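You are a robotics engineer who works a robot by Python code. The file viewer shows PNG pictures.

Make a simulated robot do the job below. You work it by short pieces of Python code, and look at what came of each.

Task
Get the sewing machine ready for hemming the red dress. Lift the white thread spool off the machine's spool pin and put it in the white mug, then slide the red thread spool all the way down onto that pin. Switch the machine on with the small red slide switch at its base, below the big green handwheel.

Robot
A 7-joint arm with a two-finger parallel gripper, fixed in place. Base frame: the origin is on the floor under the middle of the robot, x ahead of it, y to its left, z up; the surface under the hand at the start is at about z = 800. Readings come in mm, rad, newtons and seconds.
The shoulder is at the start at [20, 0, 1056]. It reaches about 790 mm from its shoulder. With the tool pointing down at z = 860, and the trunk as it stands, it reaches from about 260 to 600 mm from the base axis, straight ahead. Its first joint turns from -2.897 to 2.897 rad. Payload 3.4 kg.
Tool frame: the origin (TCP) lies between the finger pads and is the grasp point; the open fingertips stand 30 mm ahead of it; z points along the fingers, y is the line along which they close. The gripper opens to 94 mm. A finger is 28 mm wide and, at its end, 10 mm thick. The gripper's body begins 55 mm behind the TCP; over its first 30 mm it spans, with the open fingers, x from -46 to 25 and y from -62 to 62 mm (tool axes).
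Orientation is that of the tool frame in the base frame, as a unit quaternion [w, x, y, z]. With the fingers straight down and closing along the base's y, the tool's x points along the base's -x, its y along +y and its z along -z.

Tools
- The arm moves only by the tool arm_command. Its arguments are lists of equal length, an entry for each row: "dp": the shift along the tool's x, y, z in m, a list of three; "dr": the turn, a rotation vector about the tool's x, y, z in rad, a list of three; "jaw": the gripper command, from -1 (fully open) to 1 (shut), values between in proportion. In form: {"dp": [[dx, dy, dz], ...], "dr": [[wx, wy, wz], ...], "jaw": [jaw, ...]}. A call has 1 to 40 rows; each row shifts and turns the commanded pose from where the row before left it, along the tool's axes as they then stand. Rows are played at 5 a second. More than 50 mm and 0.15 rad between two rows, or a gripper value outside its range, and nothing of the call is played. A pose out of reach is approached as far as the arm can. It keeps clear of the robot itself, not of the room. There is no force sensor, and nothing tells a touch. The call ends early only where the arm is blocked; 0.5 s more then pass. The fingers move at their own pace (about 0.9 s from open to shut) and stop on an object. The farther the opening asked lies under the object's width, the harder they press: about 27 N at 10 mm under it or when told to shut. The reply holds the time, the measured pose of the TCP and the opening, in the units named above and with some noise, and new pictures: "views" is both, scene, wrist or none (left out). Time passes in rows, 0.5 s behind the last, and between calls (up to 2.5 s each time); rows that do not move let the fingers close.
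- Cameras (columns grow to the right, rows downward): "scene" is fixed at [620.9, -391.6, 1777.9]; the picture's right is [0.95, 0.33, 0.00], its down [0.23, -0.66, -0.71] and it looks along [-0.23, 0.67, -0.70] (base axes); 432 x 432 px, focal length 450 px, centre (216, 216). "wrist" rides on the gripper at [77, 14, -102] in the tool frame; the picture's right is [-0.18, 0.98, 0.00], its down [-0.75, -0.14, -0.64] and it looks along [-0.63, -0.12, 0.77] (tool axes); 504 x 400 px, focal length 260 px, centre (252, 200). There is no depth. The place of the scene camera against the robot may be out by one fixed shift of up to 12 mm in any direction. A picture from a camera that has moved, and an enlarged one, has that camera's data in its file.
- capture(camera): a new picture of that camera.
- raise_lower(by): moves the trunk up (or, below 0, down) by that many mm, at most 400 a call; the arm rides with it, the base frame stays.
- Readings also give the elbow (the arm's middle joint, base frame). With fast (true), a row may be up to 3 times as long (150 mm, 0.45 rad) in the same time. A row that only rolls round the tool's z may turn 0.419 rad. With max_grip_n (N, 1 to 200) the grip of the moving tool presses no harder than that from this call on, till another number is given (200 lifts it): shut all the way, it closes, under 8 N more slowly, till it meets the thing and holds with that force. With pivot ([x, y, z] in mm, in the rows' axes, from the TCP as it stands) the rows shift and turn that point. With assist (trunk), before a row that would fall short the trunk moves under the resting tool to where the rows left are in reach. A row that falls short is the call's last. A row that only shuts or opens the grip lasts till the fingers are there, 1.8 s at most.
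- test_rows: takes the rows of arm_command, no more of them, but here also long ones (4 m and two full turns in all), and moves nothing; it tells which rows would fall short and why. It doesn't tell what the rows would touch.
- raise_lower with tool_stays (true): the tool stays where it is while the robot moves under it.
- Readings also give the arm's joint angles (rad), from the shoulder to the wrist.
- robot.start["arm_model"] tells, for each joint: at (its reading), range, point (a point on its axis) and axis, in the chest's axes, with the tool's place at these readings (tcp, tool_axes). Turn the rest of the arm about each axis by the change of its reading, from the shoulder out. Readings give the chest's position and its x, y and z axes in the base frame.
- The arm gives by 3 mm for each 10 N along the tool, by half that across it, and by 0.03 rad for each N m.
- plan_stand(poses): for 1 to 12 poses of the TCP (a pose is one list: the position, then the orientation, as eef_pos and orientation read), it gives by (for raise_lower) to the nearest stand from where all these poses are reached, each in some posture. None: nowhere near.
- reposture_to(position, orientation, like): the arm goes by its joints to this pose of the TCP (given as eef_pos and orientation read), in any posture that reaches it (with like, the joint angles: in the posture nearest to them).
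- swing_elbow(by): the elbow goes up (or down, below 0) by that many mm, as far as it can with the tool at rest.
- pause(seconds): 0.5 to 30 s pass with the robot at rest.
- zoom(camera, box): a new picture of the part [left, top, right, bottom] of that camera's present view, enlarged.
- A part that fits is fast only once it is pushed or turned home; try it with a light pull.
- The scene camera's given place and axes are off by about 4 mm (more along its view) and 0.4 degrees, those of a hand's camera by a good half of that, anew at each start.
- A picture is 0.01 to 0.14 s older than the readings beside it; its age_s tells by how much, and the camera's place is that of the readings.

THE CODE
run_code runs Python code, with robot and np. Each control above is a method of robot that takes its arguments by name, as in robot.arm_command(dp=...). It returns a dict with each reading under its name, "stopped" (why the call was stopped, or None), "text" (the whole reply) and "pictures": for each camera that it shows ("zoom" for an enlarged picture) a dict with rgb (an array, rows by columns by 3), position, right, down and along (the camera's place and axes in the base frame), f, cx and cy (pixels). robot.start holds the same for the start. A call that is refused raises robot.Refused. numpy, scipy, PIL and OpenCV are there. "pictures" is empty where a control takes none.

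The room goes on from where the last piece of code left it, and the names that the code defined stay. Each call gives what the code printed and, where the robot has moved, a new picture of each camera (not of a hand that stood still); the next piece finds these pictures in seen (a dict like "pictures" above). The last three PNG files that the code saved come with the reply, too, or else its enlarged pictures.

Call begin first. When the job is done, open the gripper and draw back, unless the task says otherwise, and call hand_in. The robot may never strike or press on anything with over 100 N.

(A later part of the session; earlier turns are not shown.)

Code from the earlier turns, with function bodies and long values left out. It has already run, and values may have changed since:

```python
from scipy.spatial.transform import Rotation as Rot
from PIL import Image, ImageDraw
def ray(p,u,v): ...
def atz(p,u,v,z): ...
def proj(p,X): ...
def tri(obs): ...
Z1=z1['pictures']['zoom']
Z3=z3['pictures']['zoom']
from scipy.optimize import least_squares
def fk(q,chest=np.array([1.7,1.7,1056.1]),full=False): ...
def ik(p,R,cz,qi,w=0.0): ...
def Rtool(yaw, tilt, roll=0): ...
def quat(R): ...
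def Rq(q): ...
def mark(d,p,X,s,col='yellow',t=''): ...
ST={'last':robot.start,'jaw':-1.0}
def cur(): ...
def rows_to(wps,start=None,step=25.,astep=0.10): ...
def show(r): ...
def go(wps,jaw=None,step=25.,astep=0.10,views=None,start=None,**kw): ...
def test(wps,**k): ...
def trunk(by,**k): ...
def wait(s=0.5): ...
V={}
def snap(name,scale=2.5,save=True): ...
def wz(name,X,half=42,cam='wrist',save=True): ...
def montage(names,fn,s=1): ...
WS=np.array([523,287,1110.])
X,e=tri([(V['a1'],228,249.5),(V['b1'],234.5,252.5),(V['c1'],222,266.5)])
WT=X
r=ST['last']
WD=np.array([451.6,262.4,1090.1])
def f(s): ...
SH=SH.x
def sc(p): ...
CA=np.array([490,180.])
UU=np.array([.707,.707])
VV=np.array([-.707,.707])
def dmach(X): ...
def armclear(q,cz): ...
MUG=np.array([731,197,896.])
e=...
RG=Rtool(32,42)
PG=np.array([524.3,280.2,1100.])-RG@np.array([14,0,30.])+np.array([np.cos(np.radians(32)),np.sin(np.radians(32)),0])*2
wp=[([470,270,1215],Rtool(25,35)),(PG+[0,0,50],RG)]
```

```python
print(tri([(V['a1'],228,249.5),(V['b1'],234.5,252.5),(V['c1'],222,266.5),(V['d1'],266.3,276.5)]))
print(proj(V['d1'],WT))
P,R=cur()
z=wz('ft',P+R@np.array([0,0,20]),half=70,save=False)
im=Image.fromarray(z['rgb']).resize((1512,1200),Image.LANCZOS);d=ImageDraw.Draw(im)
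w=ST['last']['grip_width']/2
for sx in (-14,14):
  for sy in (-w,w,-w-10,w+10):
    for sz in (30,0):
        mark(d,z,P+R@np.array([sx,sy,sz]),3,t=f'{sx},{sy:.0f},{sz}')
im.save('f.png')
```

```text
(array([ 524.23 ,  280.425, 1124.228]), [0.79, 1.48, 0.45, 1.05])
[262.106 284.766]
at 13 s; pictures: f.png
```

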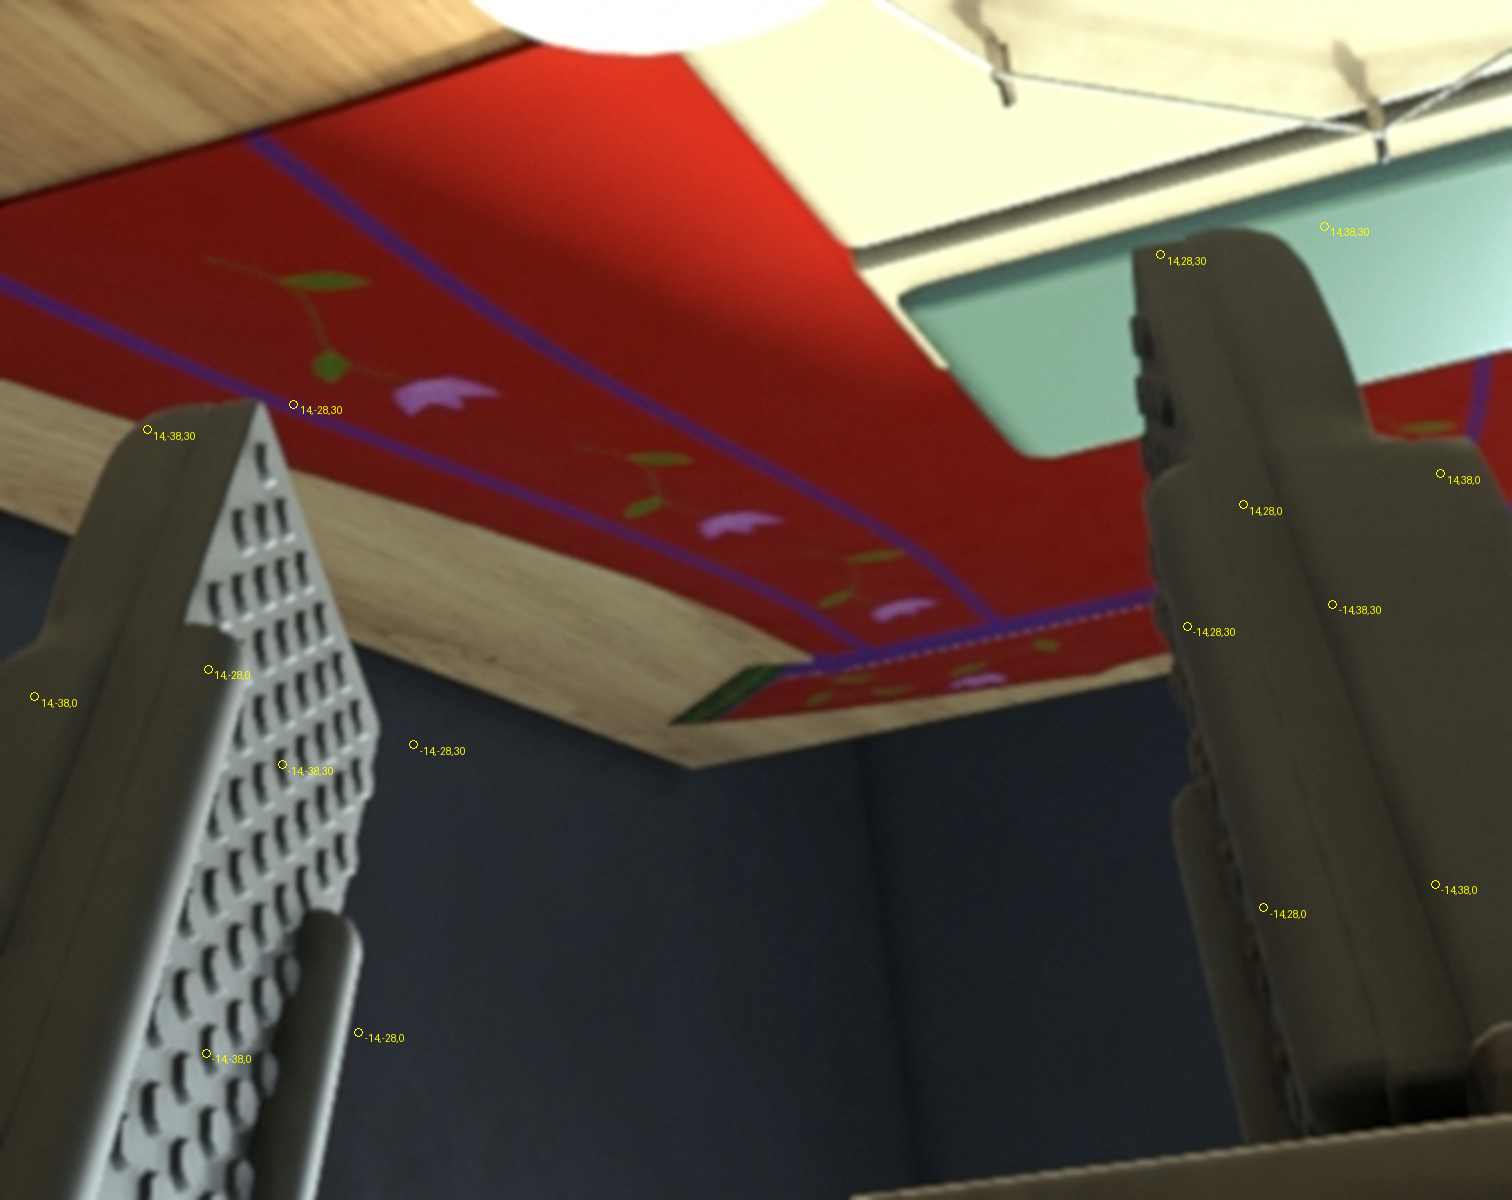

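```python
CAL=np.zeros(6)
def cal(p,c=None):
    c=CAL if c is None else c
    if 'R' not in p: return p
    R=p['R'];Q=R@Rot.from_rotvec(c[3:]).as_matrix()@R.T
    o=dict(p);o['position']=p['position']+R@c[:3]
    for k in ('right','down','along'): o[k]=Q@p[k]
    return o
OBS={'hole':[('a1',228,249.5),('b1',234.5,252.5),('c1',222,266.5),('d1',266.3,276.5)],
 'felt':[('a1',213,88),('b1',204,81),('c1',223,94)],
 'guide':[('a1',377,332),('b1',185,373),('d1',393,332),('ft',1003/3,77/3)],
 'winder':[('a',665/2.5,213/2.5),('b',520/1.5,112/1.5),('c',(1004-756)/1.5,149/1.5)]}
FT=[('ft',[14,-28,30],262/3,402/3),('ft',[14,28,30],1134/3,250/3),('ft',[-14,-28,30],380/3,722/3)]
def ba():
    names=list(OBS);X0=np.concatenate([tri([(V[n],u,v) for n,u,v in OBS[k]])[0] for k in names])
    def f(x):
        c=x[:6];res=[c[:3]/2.0,c[3:]/0.004]
        for i,k in enumerate(names):
            X=x[6+3*i:9+3*i]
            for n,u,v in OBS[k]:
                p=cal(V[n],c);dist=np.linalg.norm(X-p['position'])
                sig=np.hypot(0.4*p['f']/dist,1.0)
                res.append((proj(p,X)-[u,v])/sig)
        for n,t,u,v in FT:
            p=cal(V[n],c);res.append((proj(p,p['P']+p['R']@np.array(t))-[u,v])/np.array([2,5]))
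        return np.concatenate(res)
    s=least_squares(f,np.r_[np.zeros(6),X0])
    print('cal',s.x[:3],np.degrees(s.x[3:6]),'res',s.fun.round(1))
    return s.x[:6],{k:s.x[6+3*i:9+3*i] for i,k in enumerate(names)}
CAL,PTS=ba();print(PTS)
```

```text
cal [-1.453  1.067  0.997] [-0.18   0.019 -0.127] res [-0.7  0.5  0.5 -0.8  0.1 -0.6  0.4  2.1  0.2 -1.9 -0.  -1.8 -0.5  1.4
  0.1  2.8  0.1 -1.8 -0.1 -1.   0.2  1.4  0.  -1.2  0.   0.2 -0.1 -0.5
 -1.1  0.2  0.3  1.3 -0.3 -1.5 -0.4 -0.4  0.2 -0.3  0.6  1.3]
{'hole': array([ 524.076,  282.744, 1124.394]), 'felt': array([ 523.612,  282.636, 1078.77 ]), 'guide': array([ 607.646,  366.422, 1079.183]), 'winder': array([ 451.715,  264.652, 1090.468])}
at 13 s; pictures: none, as the robot has not moved
```

```python
def avgpose(n=4):
    Ps=[];Rs=[]
    for i in range(n):
        r=robot.pause(seconds=0.5);ST['last']=r;Ps.append(r['eef_pos']);q=r['orientation'];Rs.append([q[1],q[2],q[3],q[0]])
    print('noise',np.std(Ps,axis=0))
    return np.mean(Ps,axis=0),Rot.from_quat(Rs).mean().as_matrix()
def intool(X):
    P,R=cur();return R.T@(np.array(X)-P)
WT=PTS['hole']
PG=np.array([WT[0],WT[1],1101.])-RG@np.array([14,0,30.])+np.array([np.cos(np.radians(32)),np.sin(np.radians(32)),0])*2
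print(PG)
go([(PG+[0,0,25],RG),(PG,RG)],step=12)
print(avgpose()[0])
P,R=cur()
z=wz('e1',P+R@np.array([8,0,20]),half=70,save=False)
wz('es',WS+[0,-7,10],half=36,cam='scene',save=False)
montage(['e1'],'m1.png',2);montage(['es'],'m2.png',2)
```

```text
[ 517.571  278.68  1132.662]
pos [517.4, 280.4, 1132.4] q [0.343, -0.257, 0.898, 0.096] w 56.0 J [-0.571, 0.621, -0.14, 1.658, -0.126, 0.134, -0.003] elb [205.1, 115.8, 1427.6] chest 1185.1 stop None
noise [0.    0.    0.043]
[ 517.5    280.3   1132.725]
at 16 s; pictures: scene, wrist, m1.png, m2.png
```

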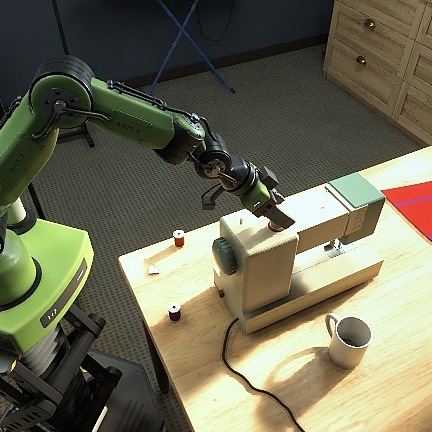

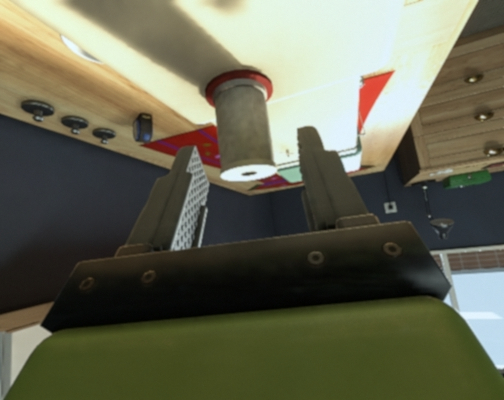

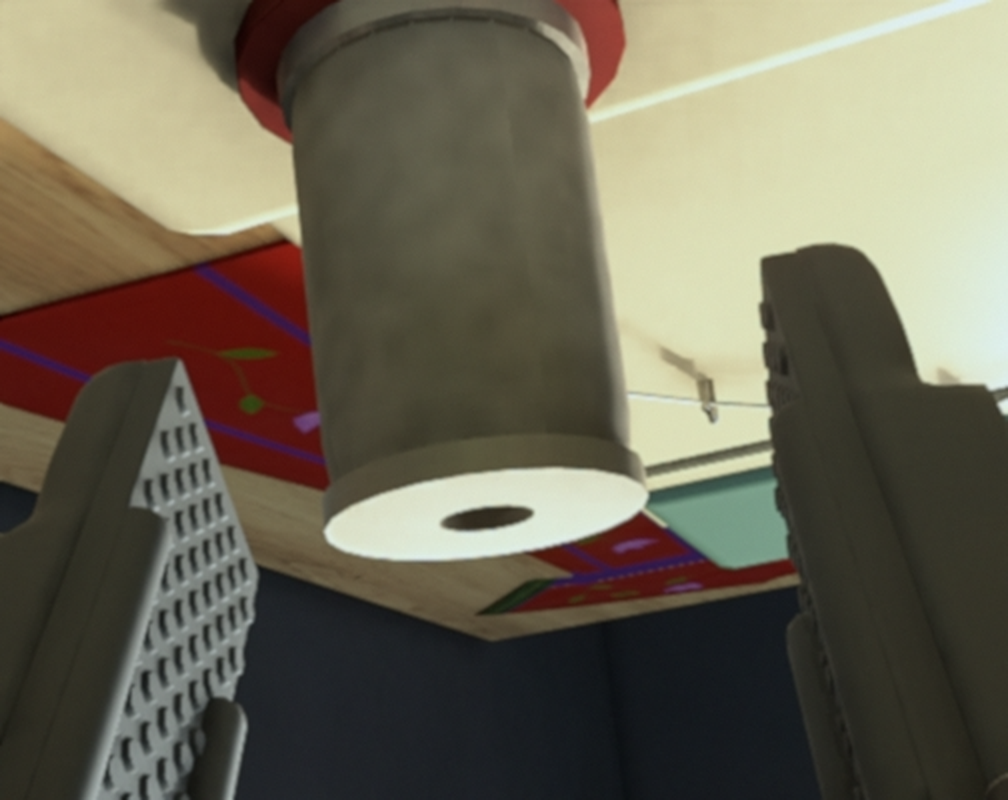

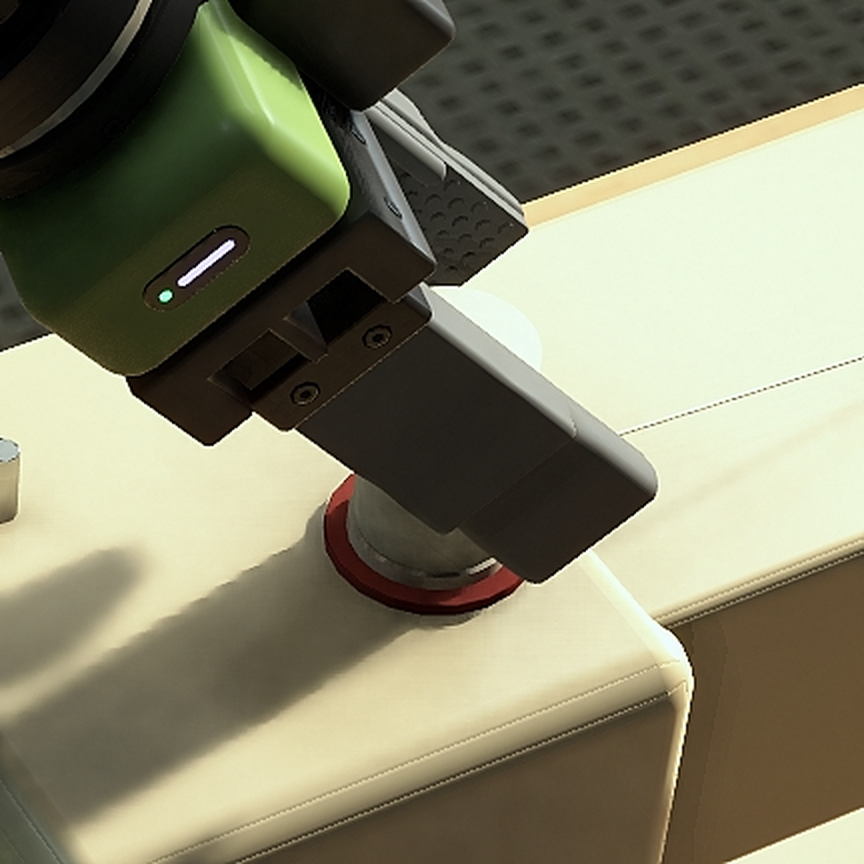

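```python
OBS['hole'].append(('e1',243.5,258.5));OBS['guide'].append(('e1',354,202));FT+= [('e1',[14,-28,30],89.5,179.5),('e1',[14,28,30],381,129.5)]
CAL,PTS=ba();print(PTS)
WT=PTS['hole'];print('tool coords',intool(WT))
o,d=ray(cal(V['e1']),243.5,258.5);X=o+d*((WT-o)@d);print('from this view',intool(X))
```

```text
cal [-0.826  1.454  1.602] [-0.201 -0.022 -0.099] res [-0.4  0.7  0.8 -0.9 -0.1 -0.4  0.5  2.   0.2 -1.8  0.1 -2.1 -0.5  1.1
 -0.3  0.5  0.2  2.8  0.  -1.6 -0.2 -1.2 -0.2  1.5  0.8 -1.  -0.2  0.7
 -0.3 -0.1  0.3 -1.2 -1.1  0.2  0.2  1.5 -0.4 -1.6 -1.2  0.5 -0.6  0.5
 -0.1  2.   1.6 -1.3  0.9 -1.5]
{'hole': array([ 523.907,  283.154, 1123.47 ]), 'felt': array([ 523.384,  282.987, 1077.919]), 'guide': array([ 606.153,  365.692, 1079.552]), 'winder': array([ 451.396,  265.006, 1089.594])}
tool coords [ 1.017 -0.892 11.594]
from this view [ 1.165 -0.731 11.713]
at 16 s; pictures: none, as the robot has not moved
```

```python
def cmd(dp,dr=None,jaw=None,**k):
    if jaw is not None: ST['jaw']=jaw
    dp=[list(np.array(d)/1000.) for d in dp];dr=dr or [[0,0,0]]*len(dp)
    r=robot.arm_command(dp=dp,dr=dr,jaw=[ST['jaw']]*len(dp),**k);ST['last']=r;show(r);return r
cmd([[0,-0.8,0]],jaw=0.15)
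cmd([[0,0,0]]*3,jaw=1.0,max_grip_n=18)
show(wait(0.7))
P,R=cur();PGW=(P,R)
z=wz('g1',P+R@np.array([8,0,20]),half=70,save=False)
montage(['g1'],'m1.png',2)
```

```text
pos [518.8, 279.6, 1133.3] q [0.342, -0.257, 0.899, 0.096] w 39.9 J [-0.571, 0.621, -0.14, 1.653, -0.126, 0.14, -0.003] elb [203.9, 112.0, 1426.1] chest 1185.1 stop None
pos [519.1, 279.4, 1133.7] q [0.345, -0.256, 0.898, 0.095] w 28.6 J [-0.571, 0.62, -0.141, 1.656, -0.126, 0.133, -0.007] elb [203.9, 112.0, 1426.1] chest 1185.1 stop None
pos [519.1, 279.4, 1133.6] q [0.345, -0.256, 0.898, 0.095] w 28.6 J [-0.569, 0.62, -0.141, 1.656, -0.126, 0.133, -0.007] elb [203.9, 112.0, 1426.1] chest 1185.1 stop None
at 18 s; pictures: scene, wrist, m1.png
```

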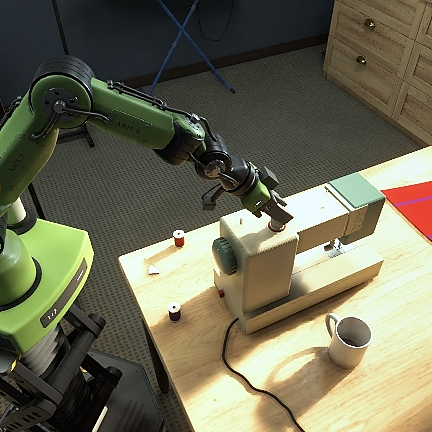

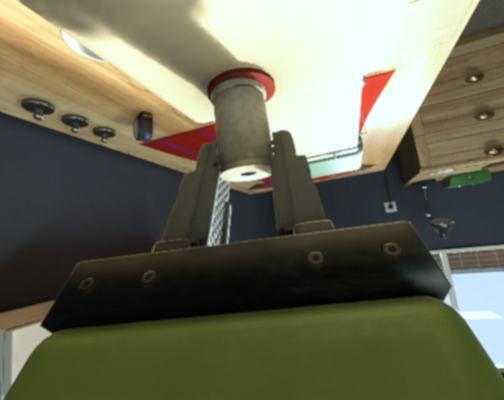

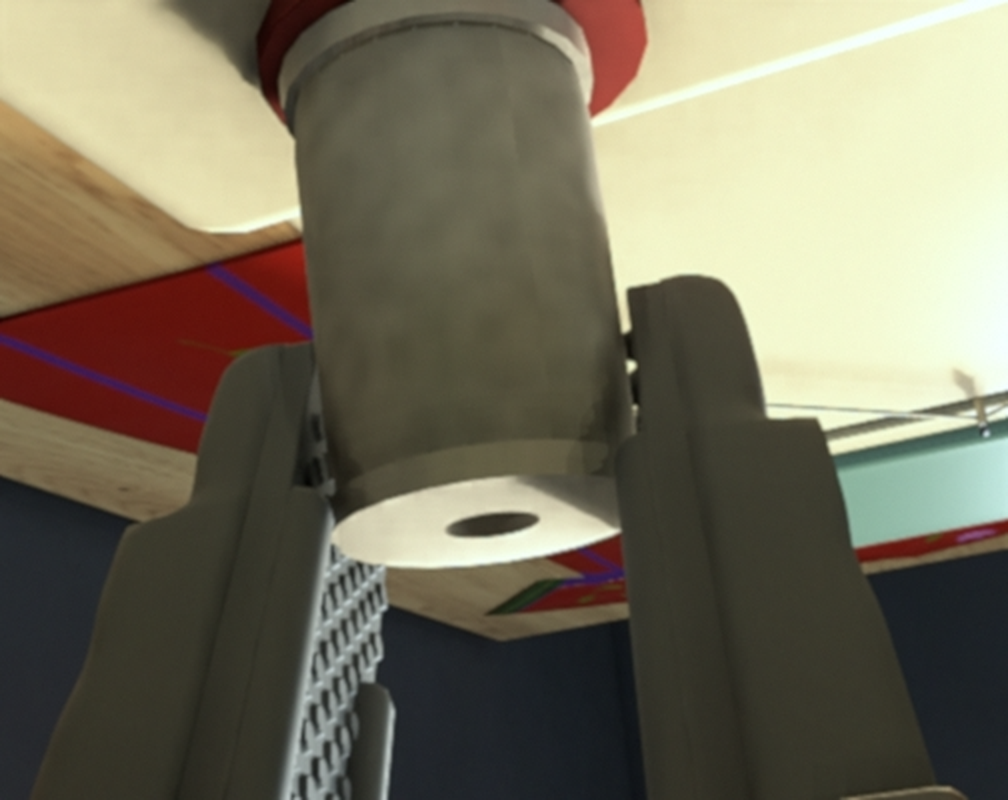

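```python
P,R=cur()
go([(P+[0,0,22],R)],step=4)
z=wz('h0',P+[0,0,22]+R@np.array([14,0,25]),half=90,save=False)
montage(['h0'],'m1.png',2)
```

```text
pos [519.2, 279.8, 1154.6] q [0.345, -0.256, 0.898, 0.095] w 28.6 J [-0.571, 0.586, -0.14, 1.628, -0.122, 0.195, -0.002] elb [194.2, 108.6, 1434.2] chest 1185.1 stop None
at 20 s; pictures: scene, wrist, m1.png
```

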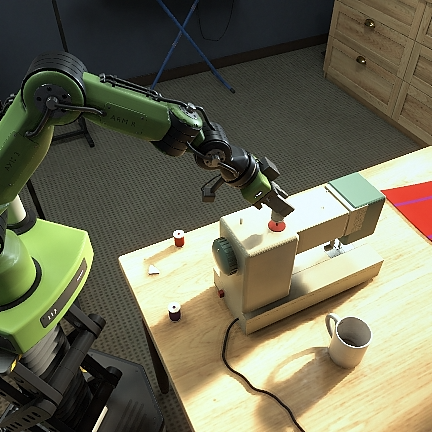

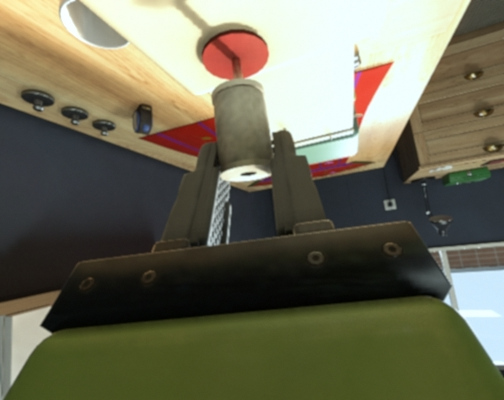

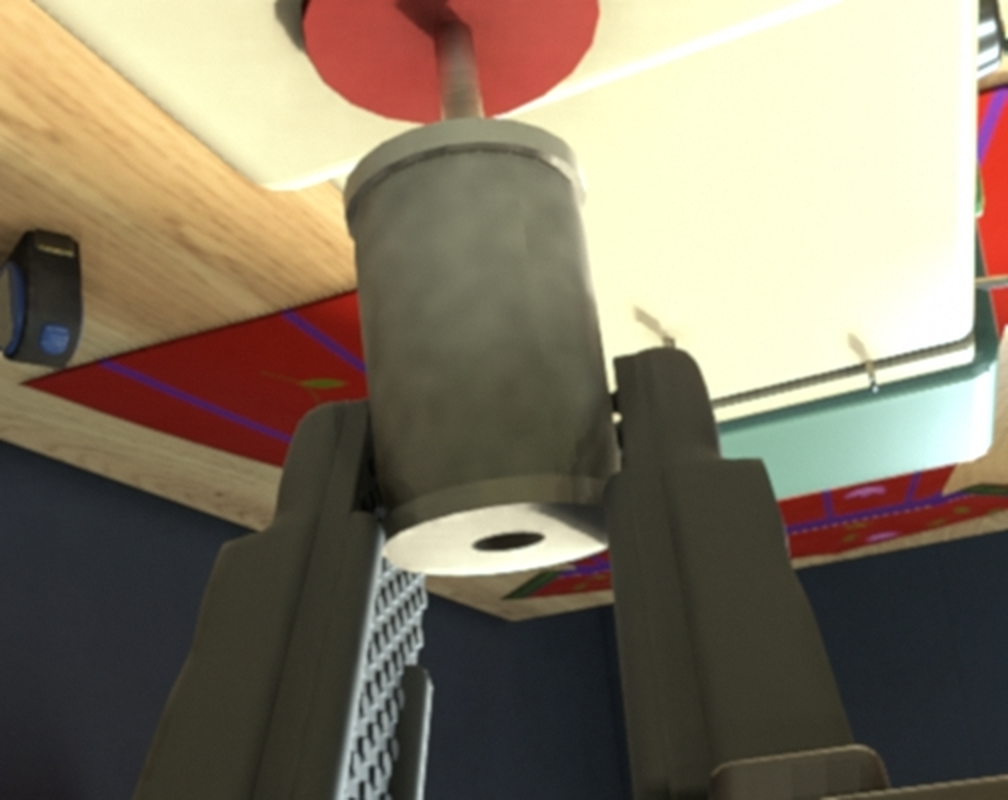

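```python
P,R=cur()
go([(P+[0,0,36],R)],step=5)
wait(0.5)
PIN0=np.array([523.5,283,1100.])
wz('p1',PIN0+[0,0,15],half=60,save=False)
wz('ps1',PIN0+[0,-7,15]+[0,14,0],half=36,cam='scene',save=False)
montage(['p1'],'m1.png',2);montage(['ps1'],'m2.png',2)
```

```text
pos [518.1, 280.1, 1189.4] q [0.345, -0.256, 0.898, 0.095] w 28.6 J [-0.569, 0.536, -0.138, 1.571, -0.122, 0.304, 0.003] elb [187.7, 101.8, 1444.9] chest 1185.1 stop None
at 23 s; pictures: scene, wrist, m1.png, m2.png
```

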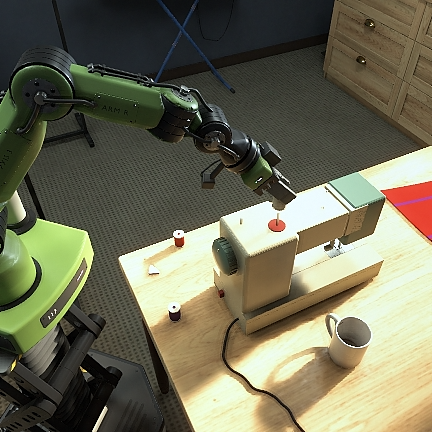

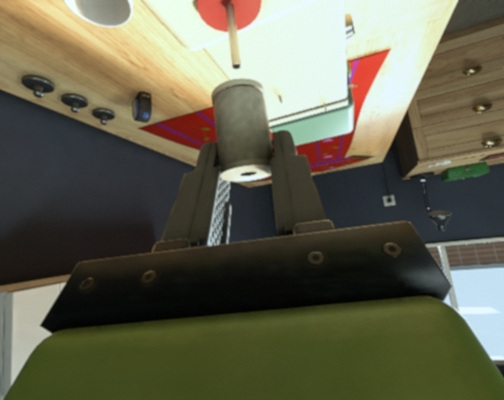

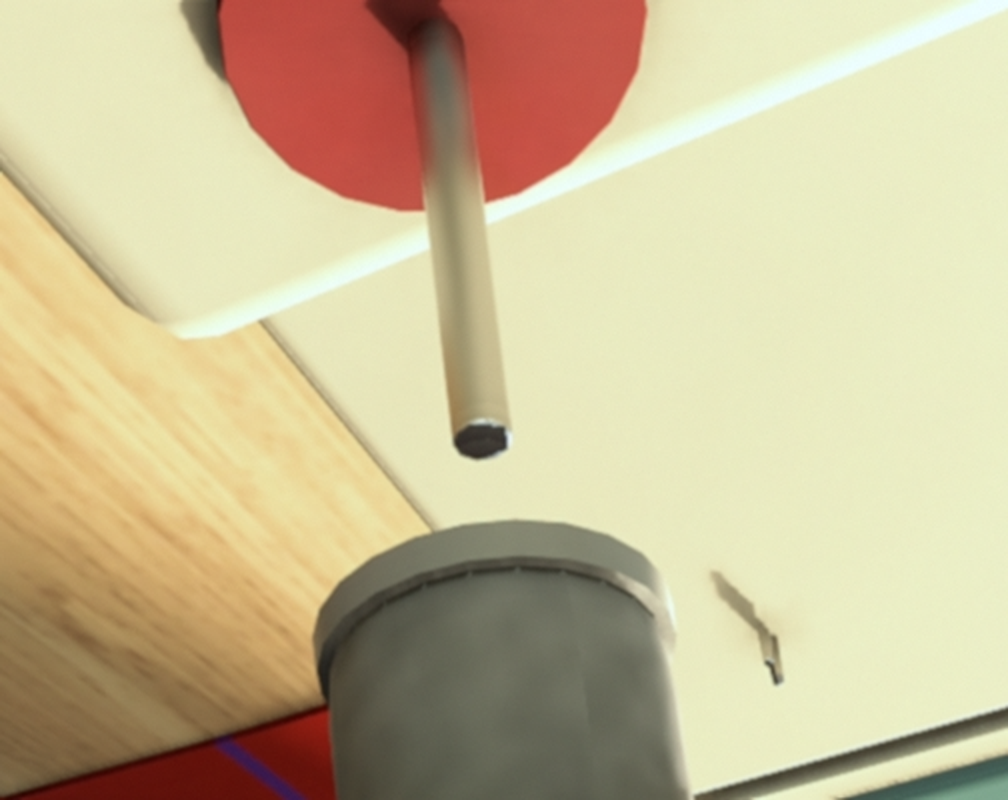

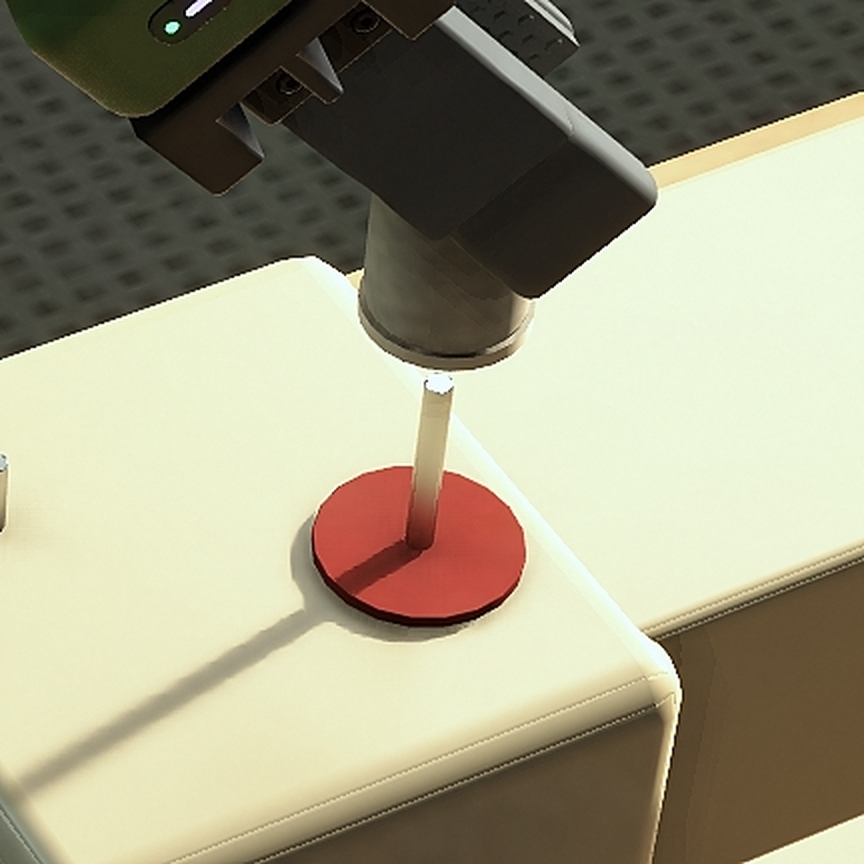

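```python
def clr():
    r=ST['last'];print('arm clearance',armclear(np.array(r['joint angles']),r['chest position'][2]))
P,R=cur()
RM=Rtool(32,52)
wp=[(P+[0,0,25],R),([620,130,1205],RM)]
test(wp)
go(wp,step=20);clr()
trunk(-140);clr()
wait(0.5)
wz('m1v',MUG,half=50,save=False)
wp=[([665,150,1000],RM)]
test(wp)
go(wp,step=15);clr();wait(0.5)
wz('m2v',MUG,half=70,save=False)
montage(['m1v','m2v'],'m1.png',1.5)
```

```text
9 every row is in reach
pos [620.9, 129.7, 1206.0] q [0.421, -0.25, 0.863, 0.124] w 28.6 J [-0.103, 0.667, -0.154, 1.377, -0.525, 0.215, -0.178] elb [245.7, 18.6, 1417.8] chest 1184.6 stop None
arm clearance [339, 291, 202]
pos [620.6, 129.7, 1068.1] q [0.421, -0.249, 0.863, 0.124] w 28.6 J [-0.117, 0.668, -0.18, 1.372, -0.541, 0.213, -0.166] elb [243.9, 22.5, 1275.5] chest 1045.1 stop None
arm clearance [234, 180, 120]
4 every row is in reach
pos [664.4, 152.5, 999.3] q [0.422, -0.247, 0.864, 0.122] w 28.6 J [-0.136, 0.895, -0.147, 1.185, -0.478, 0.161, -0.15] elb [289.1, 32.8, 1221.2] chest 1043.9 stop None
arm clearance [169, 129, 117]
at 30 s; pictures: scene, wrist, m1.png
```

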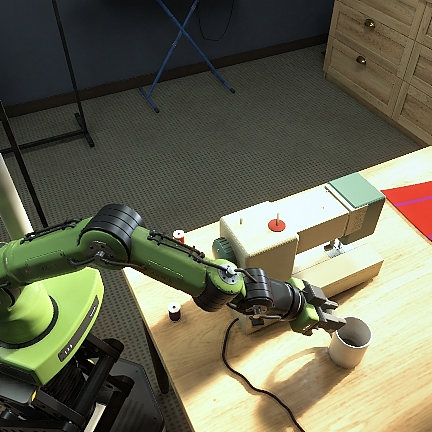

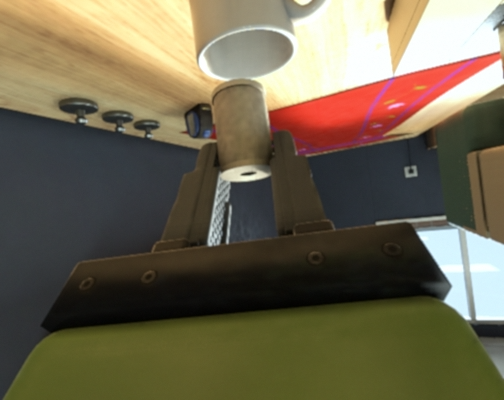

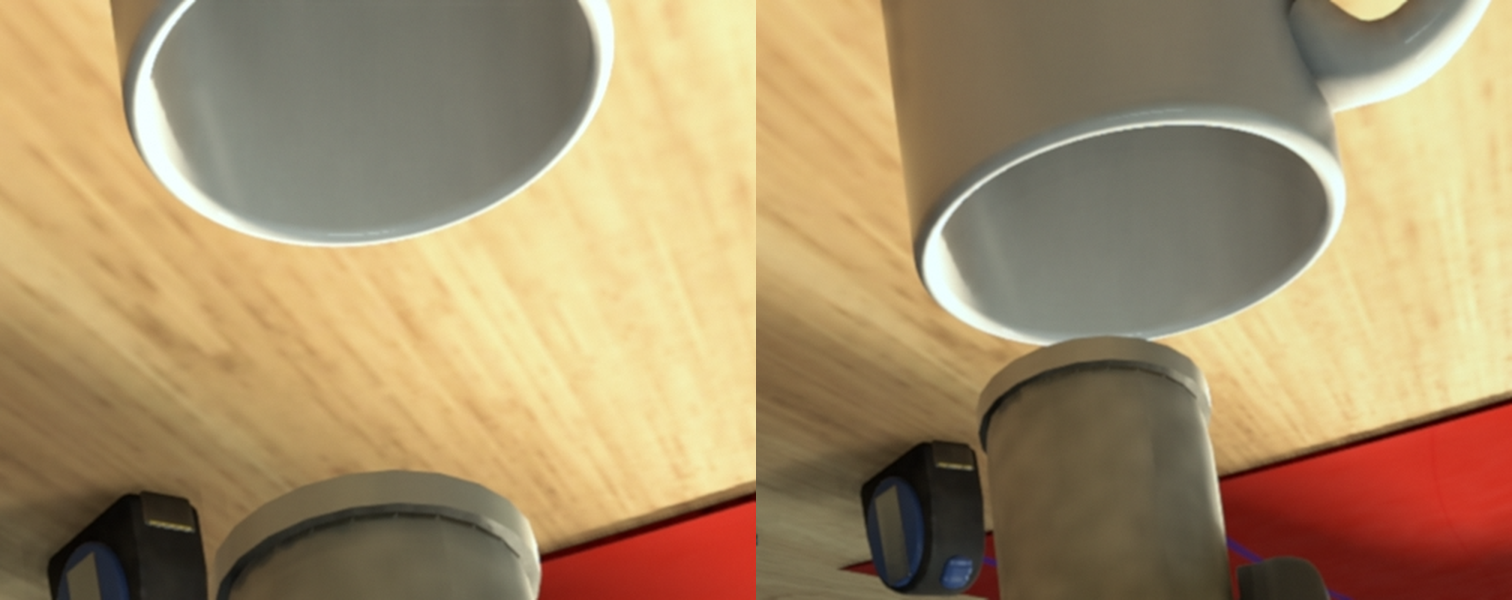

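```python
RP={'a2':[(190,90),(260,102),(335,185),(300,235),(240,249),(160,230),(103,150),(125,108)],
'b2':[(700-504,53),(790-504,83),(865-504,190),(830-504,255),(770-504,269),(680-504,248),(587-504,130),(620-504,72)],
'm1v':[(u/1.5,v/1.5) for u,v in [(137,105),(170,180),(330,241),(480,205),(575,135),(603,40),(175,12)]],
'm2v':[((u-756)/1.5,v/1.5) for u,v in [(1180,117),(1060,138),(965,190),(928,260),(1336,195),(1303,143),(1285,277),(1200,320),(985,323)]]}
def fm(x):
    res=[]
    for n,pts in RP.items():
        for u,v in pts: res.append(np.linalg.norm(atz(cal(V[n]),u,v,x[2])[:2]-x[:2])-x[3])
    return np.array(res)
s=least_squares(fm,[731,197,896,37]);print(s.x,s.fun.round(1))
MUG=s.x[:3];MR=s.x[3]
print(atz(sc(Z3),232,186,MUG[2]))
```

```text
[730.717 199.907 896.447  37.54 ] [ 0.8  0.4  0.  -1.4 -1.8 -0.9  0.6  1.8 -0.4 -0.4  1.   2.   0.7 -0.7
 -0.7 -0.7  0.8  1.5  2.3  0.9  0.9 -0.9 -0.9 -0.6 -0.4 -0.   0.1 -0.6
 -0.2 -1.1 -1.3 -0.7]
[737.167 196.484 896.447]
at 30 s; pictures: none, as the robot has not moved
```

```python
MUG=np.array([731.5,199.5,896.5])
def box(xs,ys,zs,n=(9,3,16)):
    return np.array([[x,y,z] for x in np.linspace(*xs,n[0]) for y in np.linspace(*ys,n[1]) for z in np.linspace(*zs,n[2])])
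def handpts(w):
    L=[]
    for s in (1,-1):
        L+= [box((-14,14),(s*w/2,s*(w/2+10)),(7,30)),box((-15,15),(s*w/2,s*(w/2+16)),(-55,7),(9,3,32))]
    L.append(box((-46,25),(-62,62),(-85,-55),(6,12,4)))
    return np.vstack(L)
ax=np.array([.669,0,.743]);e1=np.array([0,1.,0]);e2=np.cross(ax,e1)
SP=np.array([np.array([.5,0,10.5])+ax*h+14.8*(np.cos(a)*e1+np.sin(a)*e2) for h in (0,22,45.5) for a in np.linspace(0,6.28,16)])
def mugclear(P,R,w):
    X=np.vstack([handpts(w),SP])@R.T+P
    r=np.linalg.norm(X[:,:2]-MUG[:2],axis=1)
    return np.min(np.hypot(r-37.5,np.maximum(X[:,2]-(MUG[2]-2),0)))-2
for tilt in (48,50,52):
  R=Rtool(32,tilt);h=np.array([np.cos(np.radians(32)),np.sin(np.radians(32)),0])
  for dz in (24,20,16,12,8):
    best=max((round(mugclear(MUG+h*a+[0,0,dz],R,34),1),a) for a in range(-26,0))
    P=MUG+h*best[1]+[0,0,dz];q,e=ik(P,R,1044,np.array(ST['last']['joint angles']))
    print(tilt,dz,best,'spool low',(SP@R.T+P)[:,2].min().round(),'ik',round(e,1),q[3].round(2),armclear(q,1044))
```

```text
48 24 (np.float64(7.9), -12) spool low 866.0 ik 0.0 0.3 [95, 97, 120]
48 20 (np.float64(4.6), -7) spool low 862.0 ik 3.2 0.24 [87, 89, 118]
48 16 (np.float64(1.8), -5) spool low 858.0 ik 4.7 0.24 [86, 88, 118]
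48 12 (np.float64(0.1), -5) spool low 854.0 ik 4.7 0.24 [86, 88, 118]
48 8 (np.float64(-1.4), -5) spool low 850.0 ik 4.7 0.24 [86, 88, 118]
50 24 (np.float64(8.0), -13) spool low 866.0 ik 0.0 0.46 [106, 107, 119]
50 20 (np.float64(4.6), -7) spool low 862.0 ik 0.0 0.29 [95, 96, 120]
50 16 (np.float64(1.8), -5) spool low 858.0 ik 1.2 0.24 [89, 90, 120]
50 12 (np.float64(0.3), -5) spool low 854.0 ik 1.2 0.24 [89, 90, 119]
50 8 (np.float64(-1.4), -5) spool low 850.0 ik 1.2 0.24 [89, 90, 119]
52 24 (np.float64(7.9), -13) spool low 866.0 ik 0.0 0.55 [110, 109, 118]
52 20 (np.float64(4.5), -7) spool low 862.0 ik 0.0 0.42 [105, 106, 119]
52 16 (np.float64(1.9), -5) spool low 858.0 ik 0.0 0.37 [102, 104, 119]
52 12 (np.float64(0.3), -5) spool low 854.0 ik 0.0 0.37 [102, 104, 119]
52 8 (np.float64(-1.3), -3) spool low 850.0 ik 0.0 0.3 [97, 98, 120]
at 30 s; pictures: none, as the robot has not moved
```

```python
h=np.array([np.cos(np.radians(32)),np.sin(np.radians(32)),0])
PM=MUG+h*(-8)+[0,0,19]
wp=[(PM+[0,0,75],RM),(PM+[0,0,22],RM)]
test(wp+[(PM,RM)])
go(wp,step=10);clr();show(wait(0.5));print(PM)
P,R=cur()
wz('m3v',P+R@np.array([20,0,30]),half=90,save=False)
wz('m3s',MUG+[0,0,20]-SH,half=45,cam='scene',save=False)
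montage(['m3v'],'m1.png',2);montage(['m3s'],'m2.png',2)
```

```text
7 every row is in reach
pos [726.5, 192.4, 936.9] q [0.421, -0.249, 0.864, 0.119] w 28.6 J [-0.126, 1.316, 0.122, 0.517, -0.26, 0.454, -0.236] elb [334.8, 44.5, 1095.7] chest 1047.8 stop None
arm clearance [108, 108, 119]
pos [726.5, 192.5, 936.9] q [0.421, -0.249, 0.864, 0.119] w 28.6 J [-0.126, 1.316, 0.122, 0.517, -0.26, 0.454, -0.236] elb [334.8, 44.5, 1095.7] chest 1047.8 stop None
[724.716 195.261 915.5  ]
at 35 s; pictures: scene, wrist, m1.png, m2.png
```

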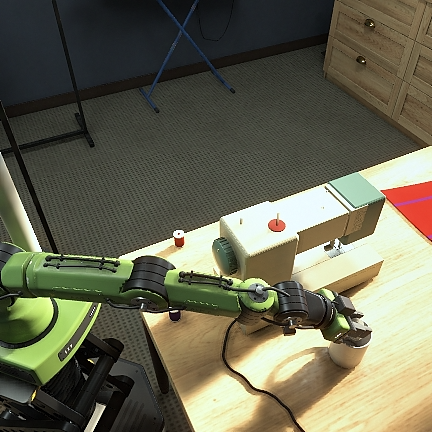

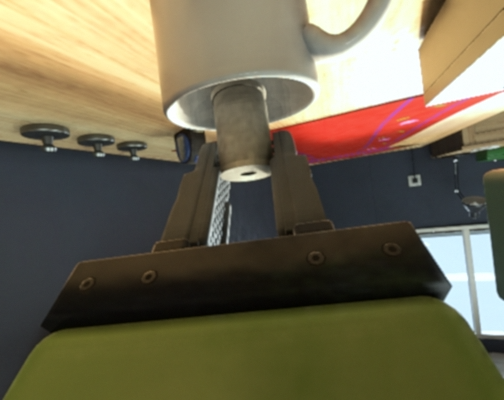

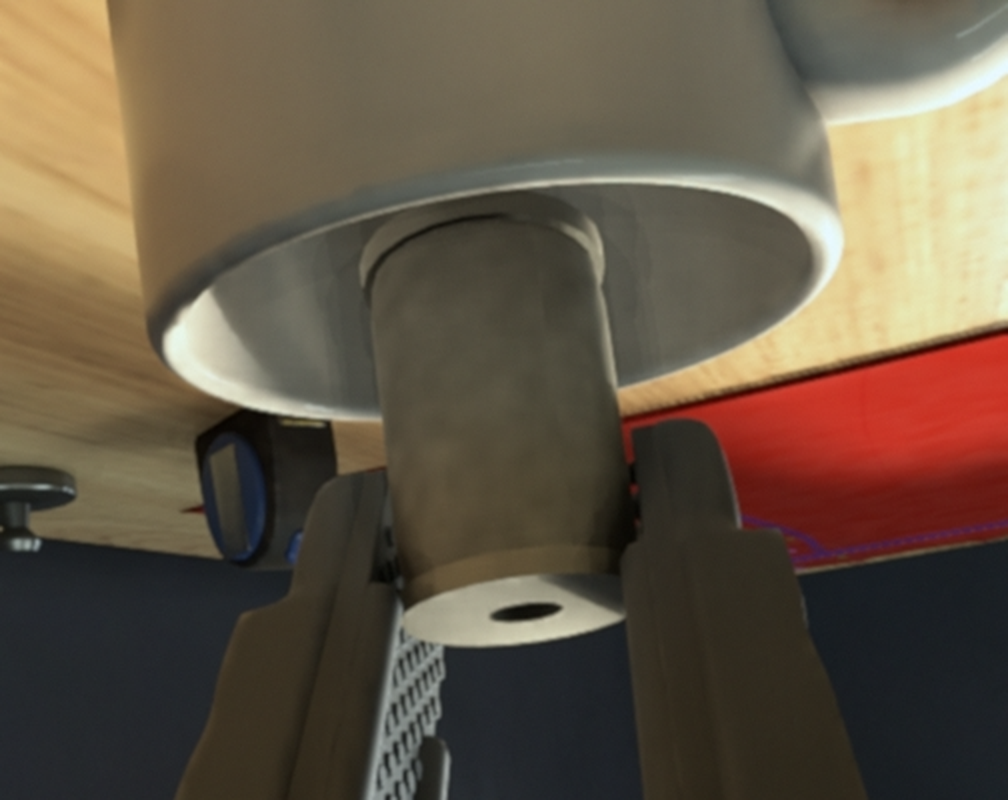

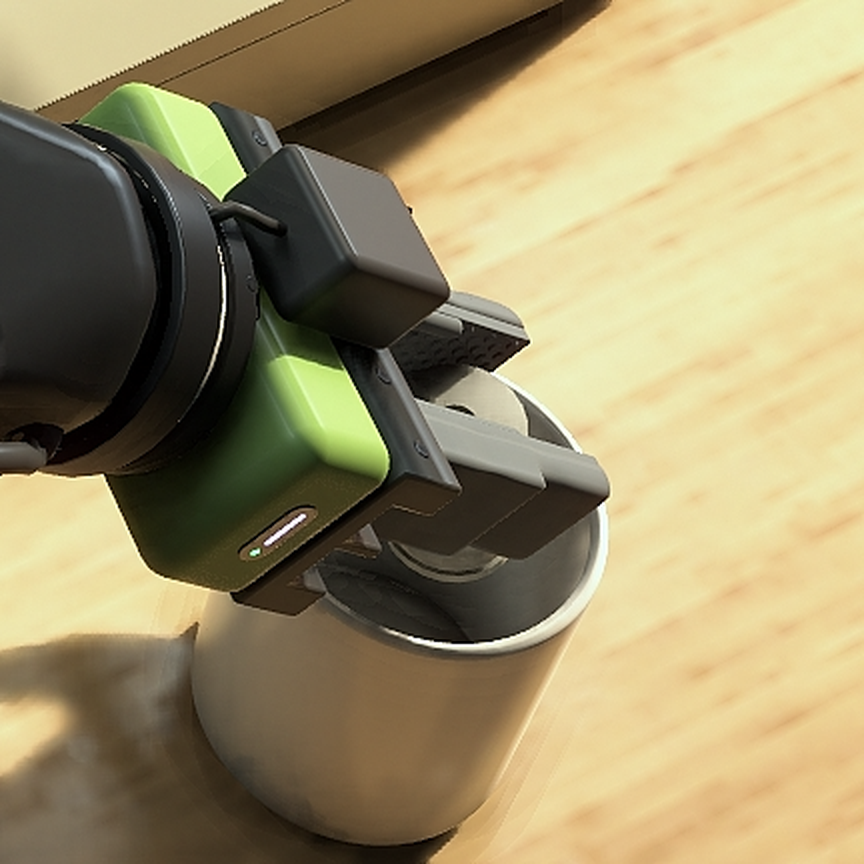

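```python
RP['m3v']=[(u/2,v/2) for u,v in [(163,350),(200,392),(300,413),(700,367),(800,305),(829,245),(780,196),(600,170),(400,198),(230,262)]]
s=least_squares(fm,[731,197,896,37]);print(s.x,s.fun.round(1))
def fm2(x):
    return [np.linalg.norm(atz(cal(V['m3v']),u,v,x[2])[:2]-x[:2])-37.5 for u,v in RP['m3v']]
s2=least_squares(fm2,[731,197,896]);print(s2.x,s2.fun.round(1))
```

```text
[731.411 199.98  895.833  37.737] [ 0.7  0.3 -0.2 -1.7 -2.  -1.1  0.5  1.7 -0.4 -0.4  1.   1.9  0.5 -1.
 -0.9 -0.9  0.4  1.3  2.4  1.2  1.2 -0.7 -1.3 -1.1 -1.  -0.6 -0.3 -0.3
 -0.4 -0.5 -0.6 -0.6  0.9  1.2 -0.8  0.9 -1.3 -0.9  0.1  1.   0.9  0.9]
[729.863 198.573 896.313] [-0.   0.5 -1.2  1.5 -0.8 -0.7 -0.1  0.5  0.1 -0. ]
at 35 s; pictures: none, as the robot has not moved
```

```python
MUG=np.array([731,199.3,896.2])
PM=MUG+h*(-7)+[0,0,19]
go([(PM+[0,0,9],RM)],step=6);show(wait(0.5))
go([(PM,RM)],step=4);clr();show(wait(0.5));print(PM,mugclear(*cur(),34))
P,R=cur()
wz('m4v',P+R@np.array([20,0,30]),half=90,save=False)
wz('m4s',MUG+[0,0,20]-SH,half=45,cam='scene',save=False)
montage(['m4v'],'m1.png',2);montage(['m4s'],'m2.png',2)
```

```text
pos [723.4, 196.8, 926.0] q [0.421, -0.248, 0.864, 0.123] w 28.6 J [-0.131, 1.326, 0.12, 0.539, -0.262, 0.421, -0.236] elb [337.6, 46.7, 1092.6] chest 1047.8 stop None
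pos [723.4, 196.5, 925.9] q [0.421, -0.247, 0.864, 0.122] w 28.6 J [-0.131, 1.326, 0.12, 0.539, -0.262, 0.421, -0.236] elb [337.6, 46.7, 1092.6] chest 1047.8 stop None
pos [725.0, 194.9, 914.1] q [0.421, -0.247, 0.864, 0.122] w 28.6 J [-0.129, 1.365, 0.127, 0.496, -0.26, 0.428, -0.243] elb [339.7, 45.3, 1077.6] chest 1047.8 stop None
arm clearance [106, 107, 119]
pos [725.1, 195.0, 914.3] q [0.421, -0.247, 0.864, 0.122] w 28.6 J [-0.129, 1.365, 0.127, 0.496, -0.26, 0.428, -0.243] elb [339.7, 45.3, 1077.6] chest 1047.8 stop None
[725.064 195.591 915.2  ] 2.4886726570396265
at 37 s; pictures: scene, wrist, m1.png, m2.png
```

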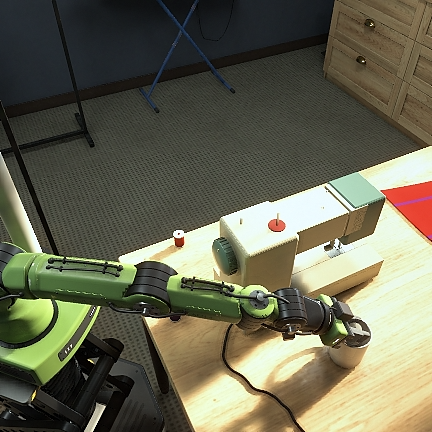

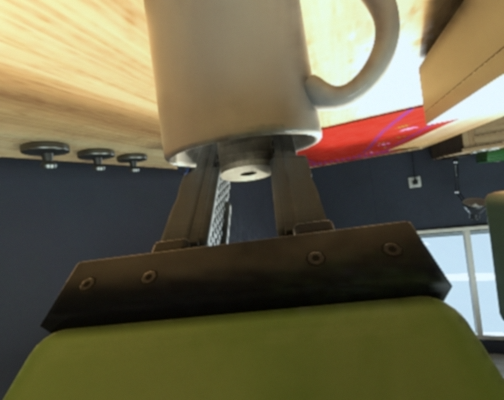

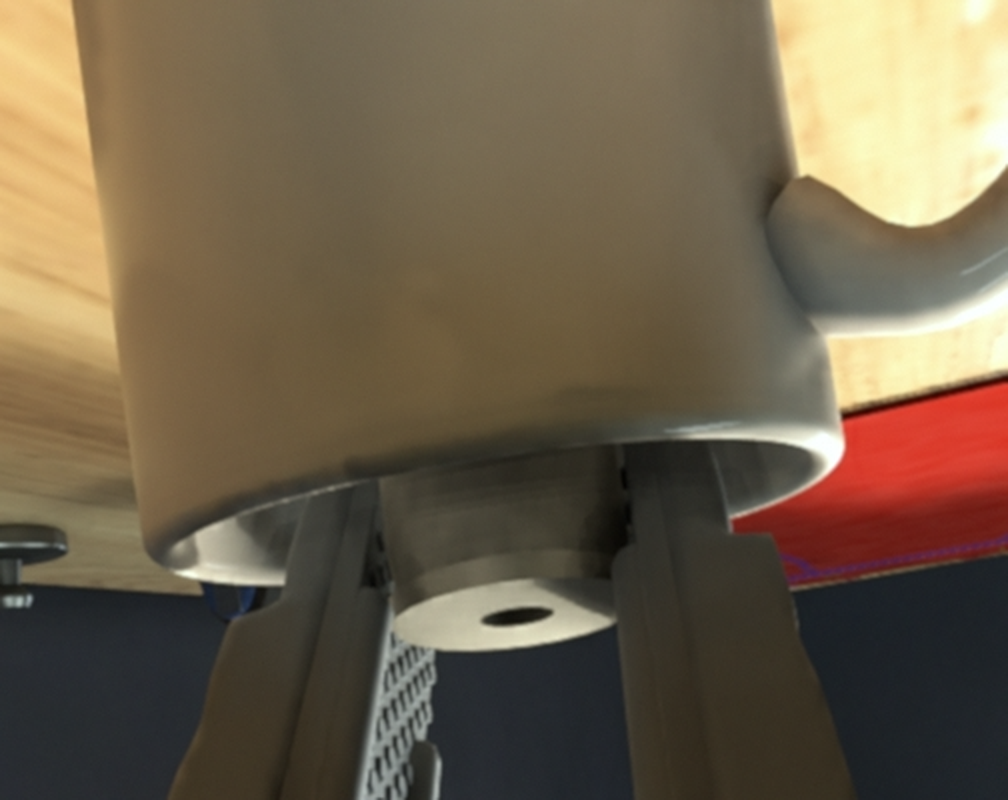

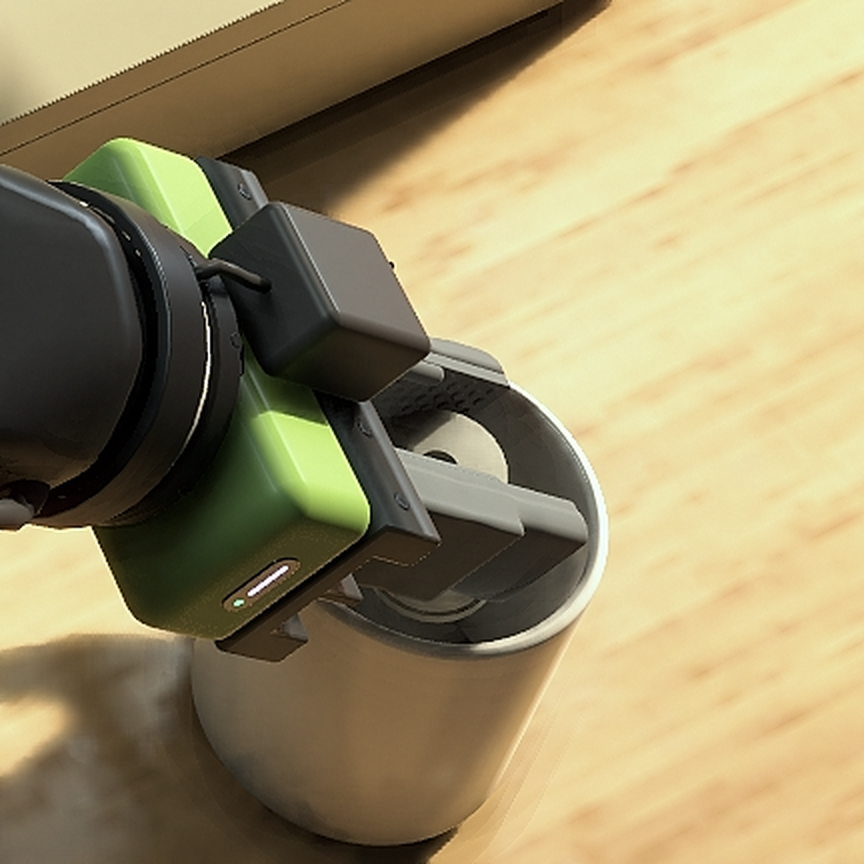

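```python
cmd([[0,0,0]]*4,jaw=1-2*34/94)
show(wait(0.7))
P,R=cur()
wz('m5v',P+R@np.array([20,0,30]),half=90,save=False)
go([(P+[0,0,30]-h*4,RM),(P+[0,0,100]-h*60,RM)],step=12);clr()
wz('m5s',MUG+[0,0,-20]-SH,half=36,cam='scene',save=False)
montage(['m5v'],'m1.png',1.5);montage(['m5s'],'m2.png',2)
```

```text
pos [725.1, 193.9, 914.3] q [0.42, -0.248, 0.864, 0.122] w 33.9 J [-0.127, 1.36, 0.124, 0.51, -0.262, 0.421, -0.243] elb [338.6, 45.6, 1083.2] chest 1047.8 stop None
pos [725.1, 194.0, 914.3] q [0.42, -0.248, 0.864, 0.122] w 33.9 J [-0.127, 1.36, 0.124, 0.51, -0.262, 0.421, -0.243] elb [338.6, 45.6, 1083.2] chest 1047.8 stop None
pos [673.3, 163.6, 1014.7] q [0.421, -0.247, 0.864, 0.122] w 33.9 J [-0.056, 0.915, 0.108, 1.093, -0.297, 0.288, -0.26] elb [295.4, 19.8, 1215.6] chest 1045.5 stop None
arm clearance [163, 130, 119]
at 42 s; pictures: scene, wrist, m1.png, m2.png
```

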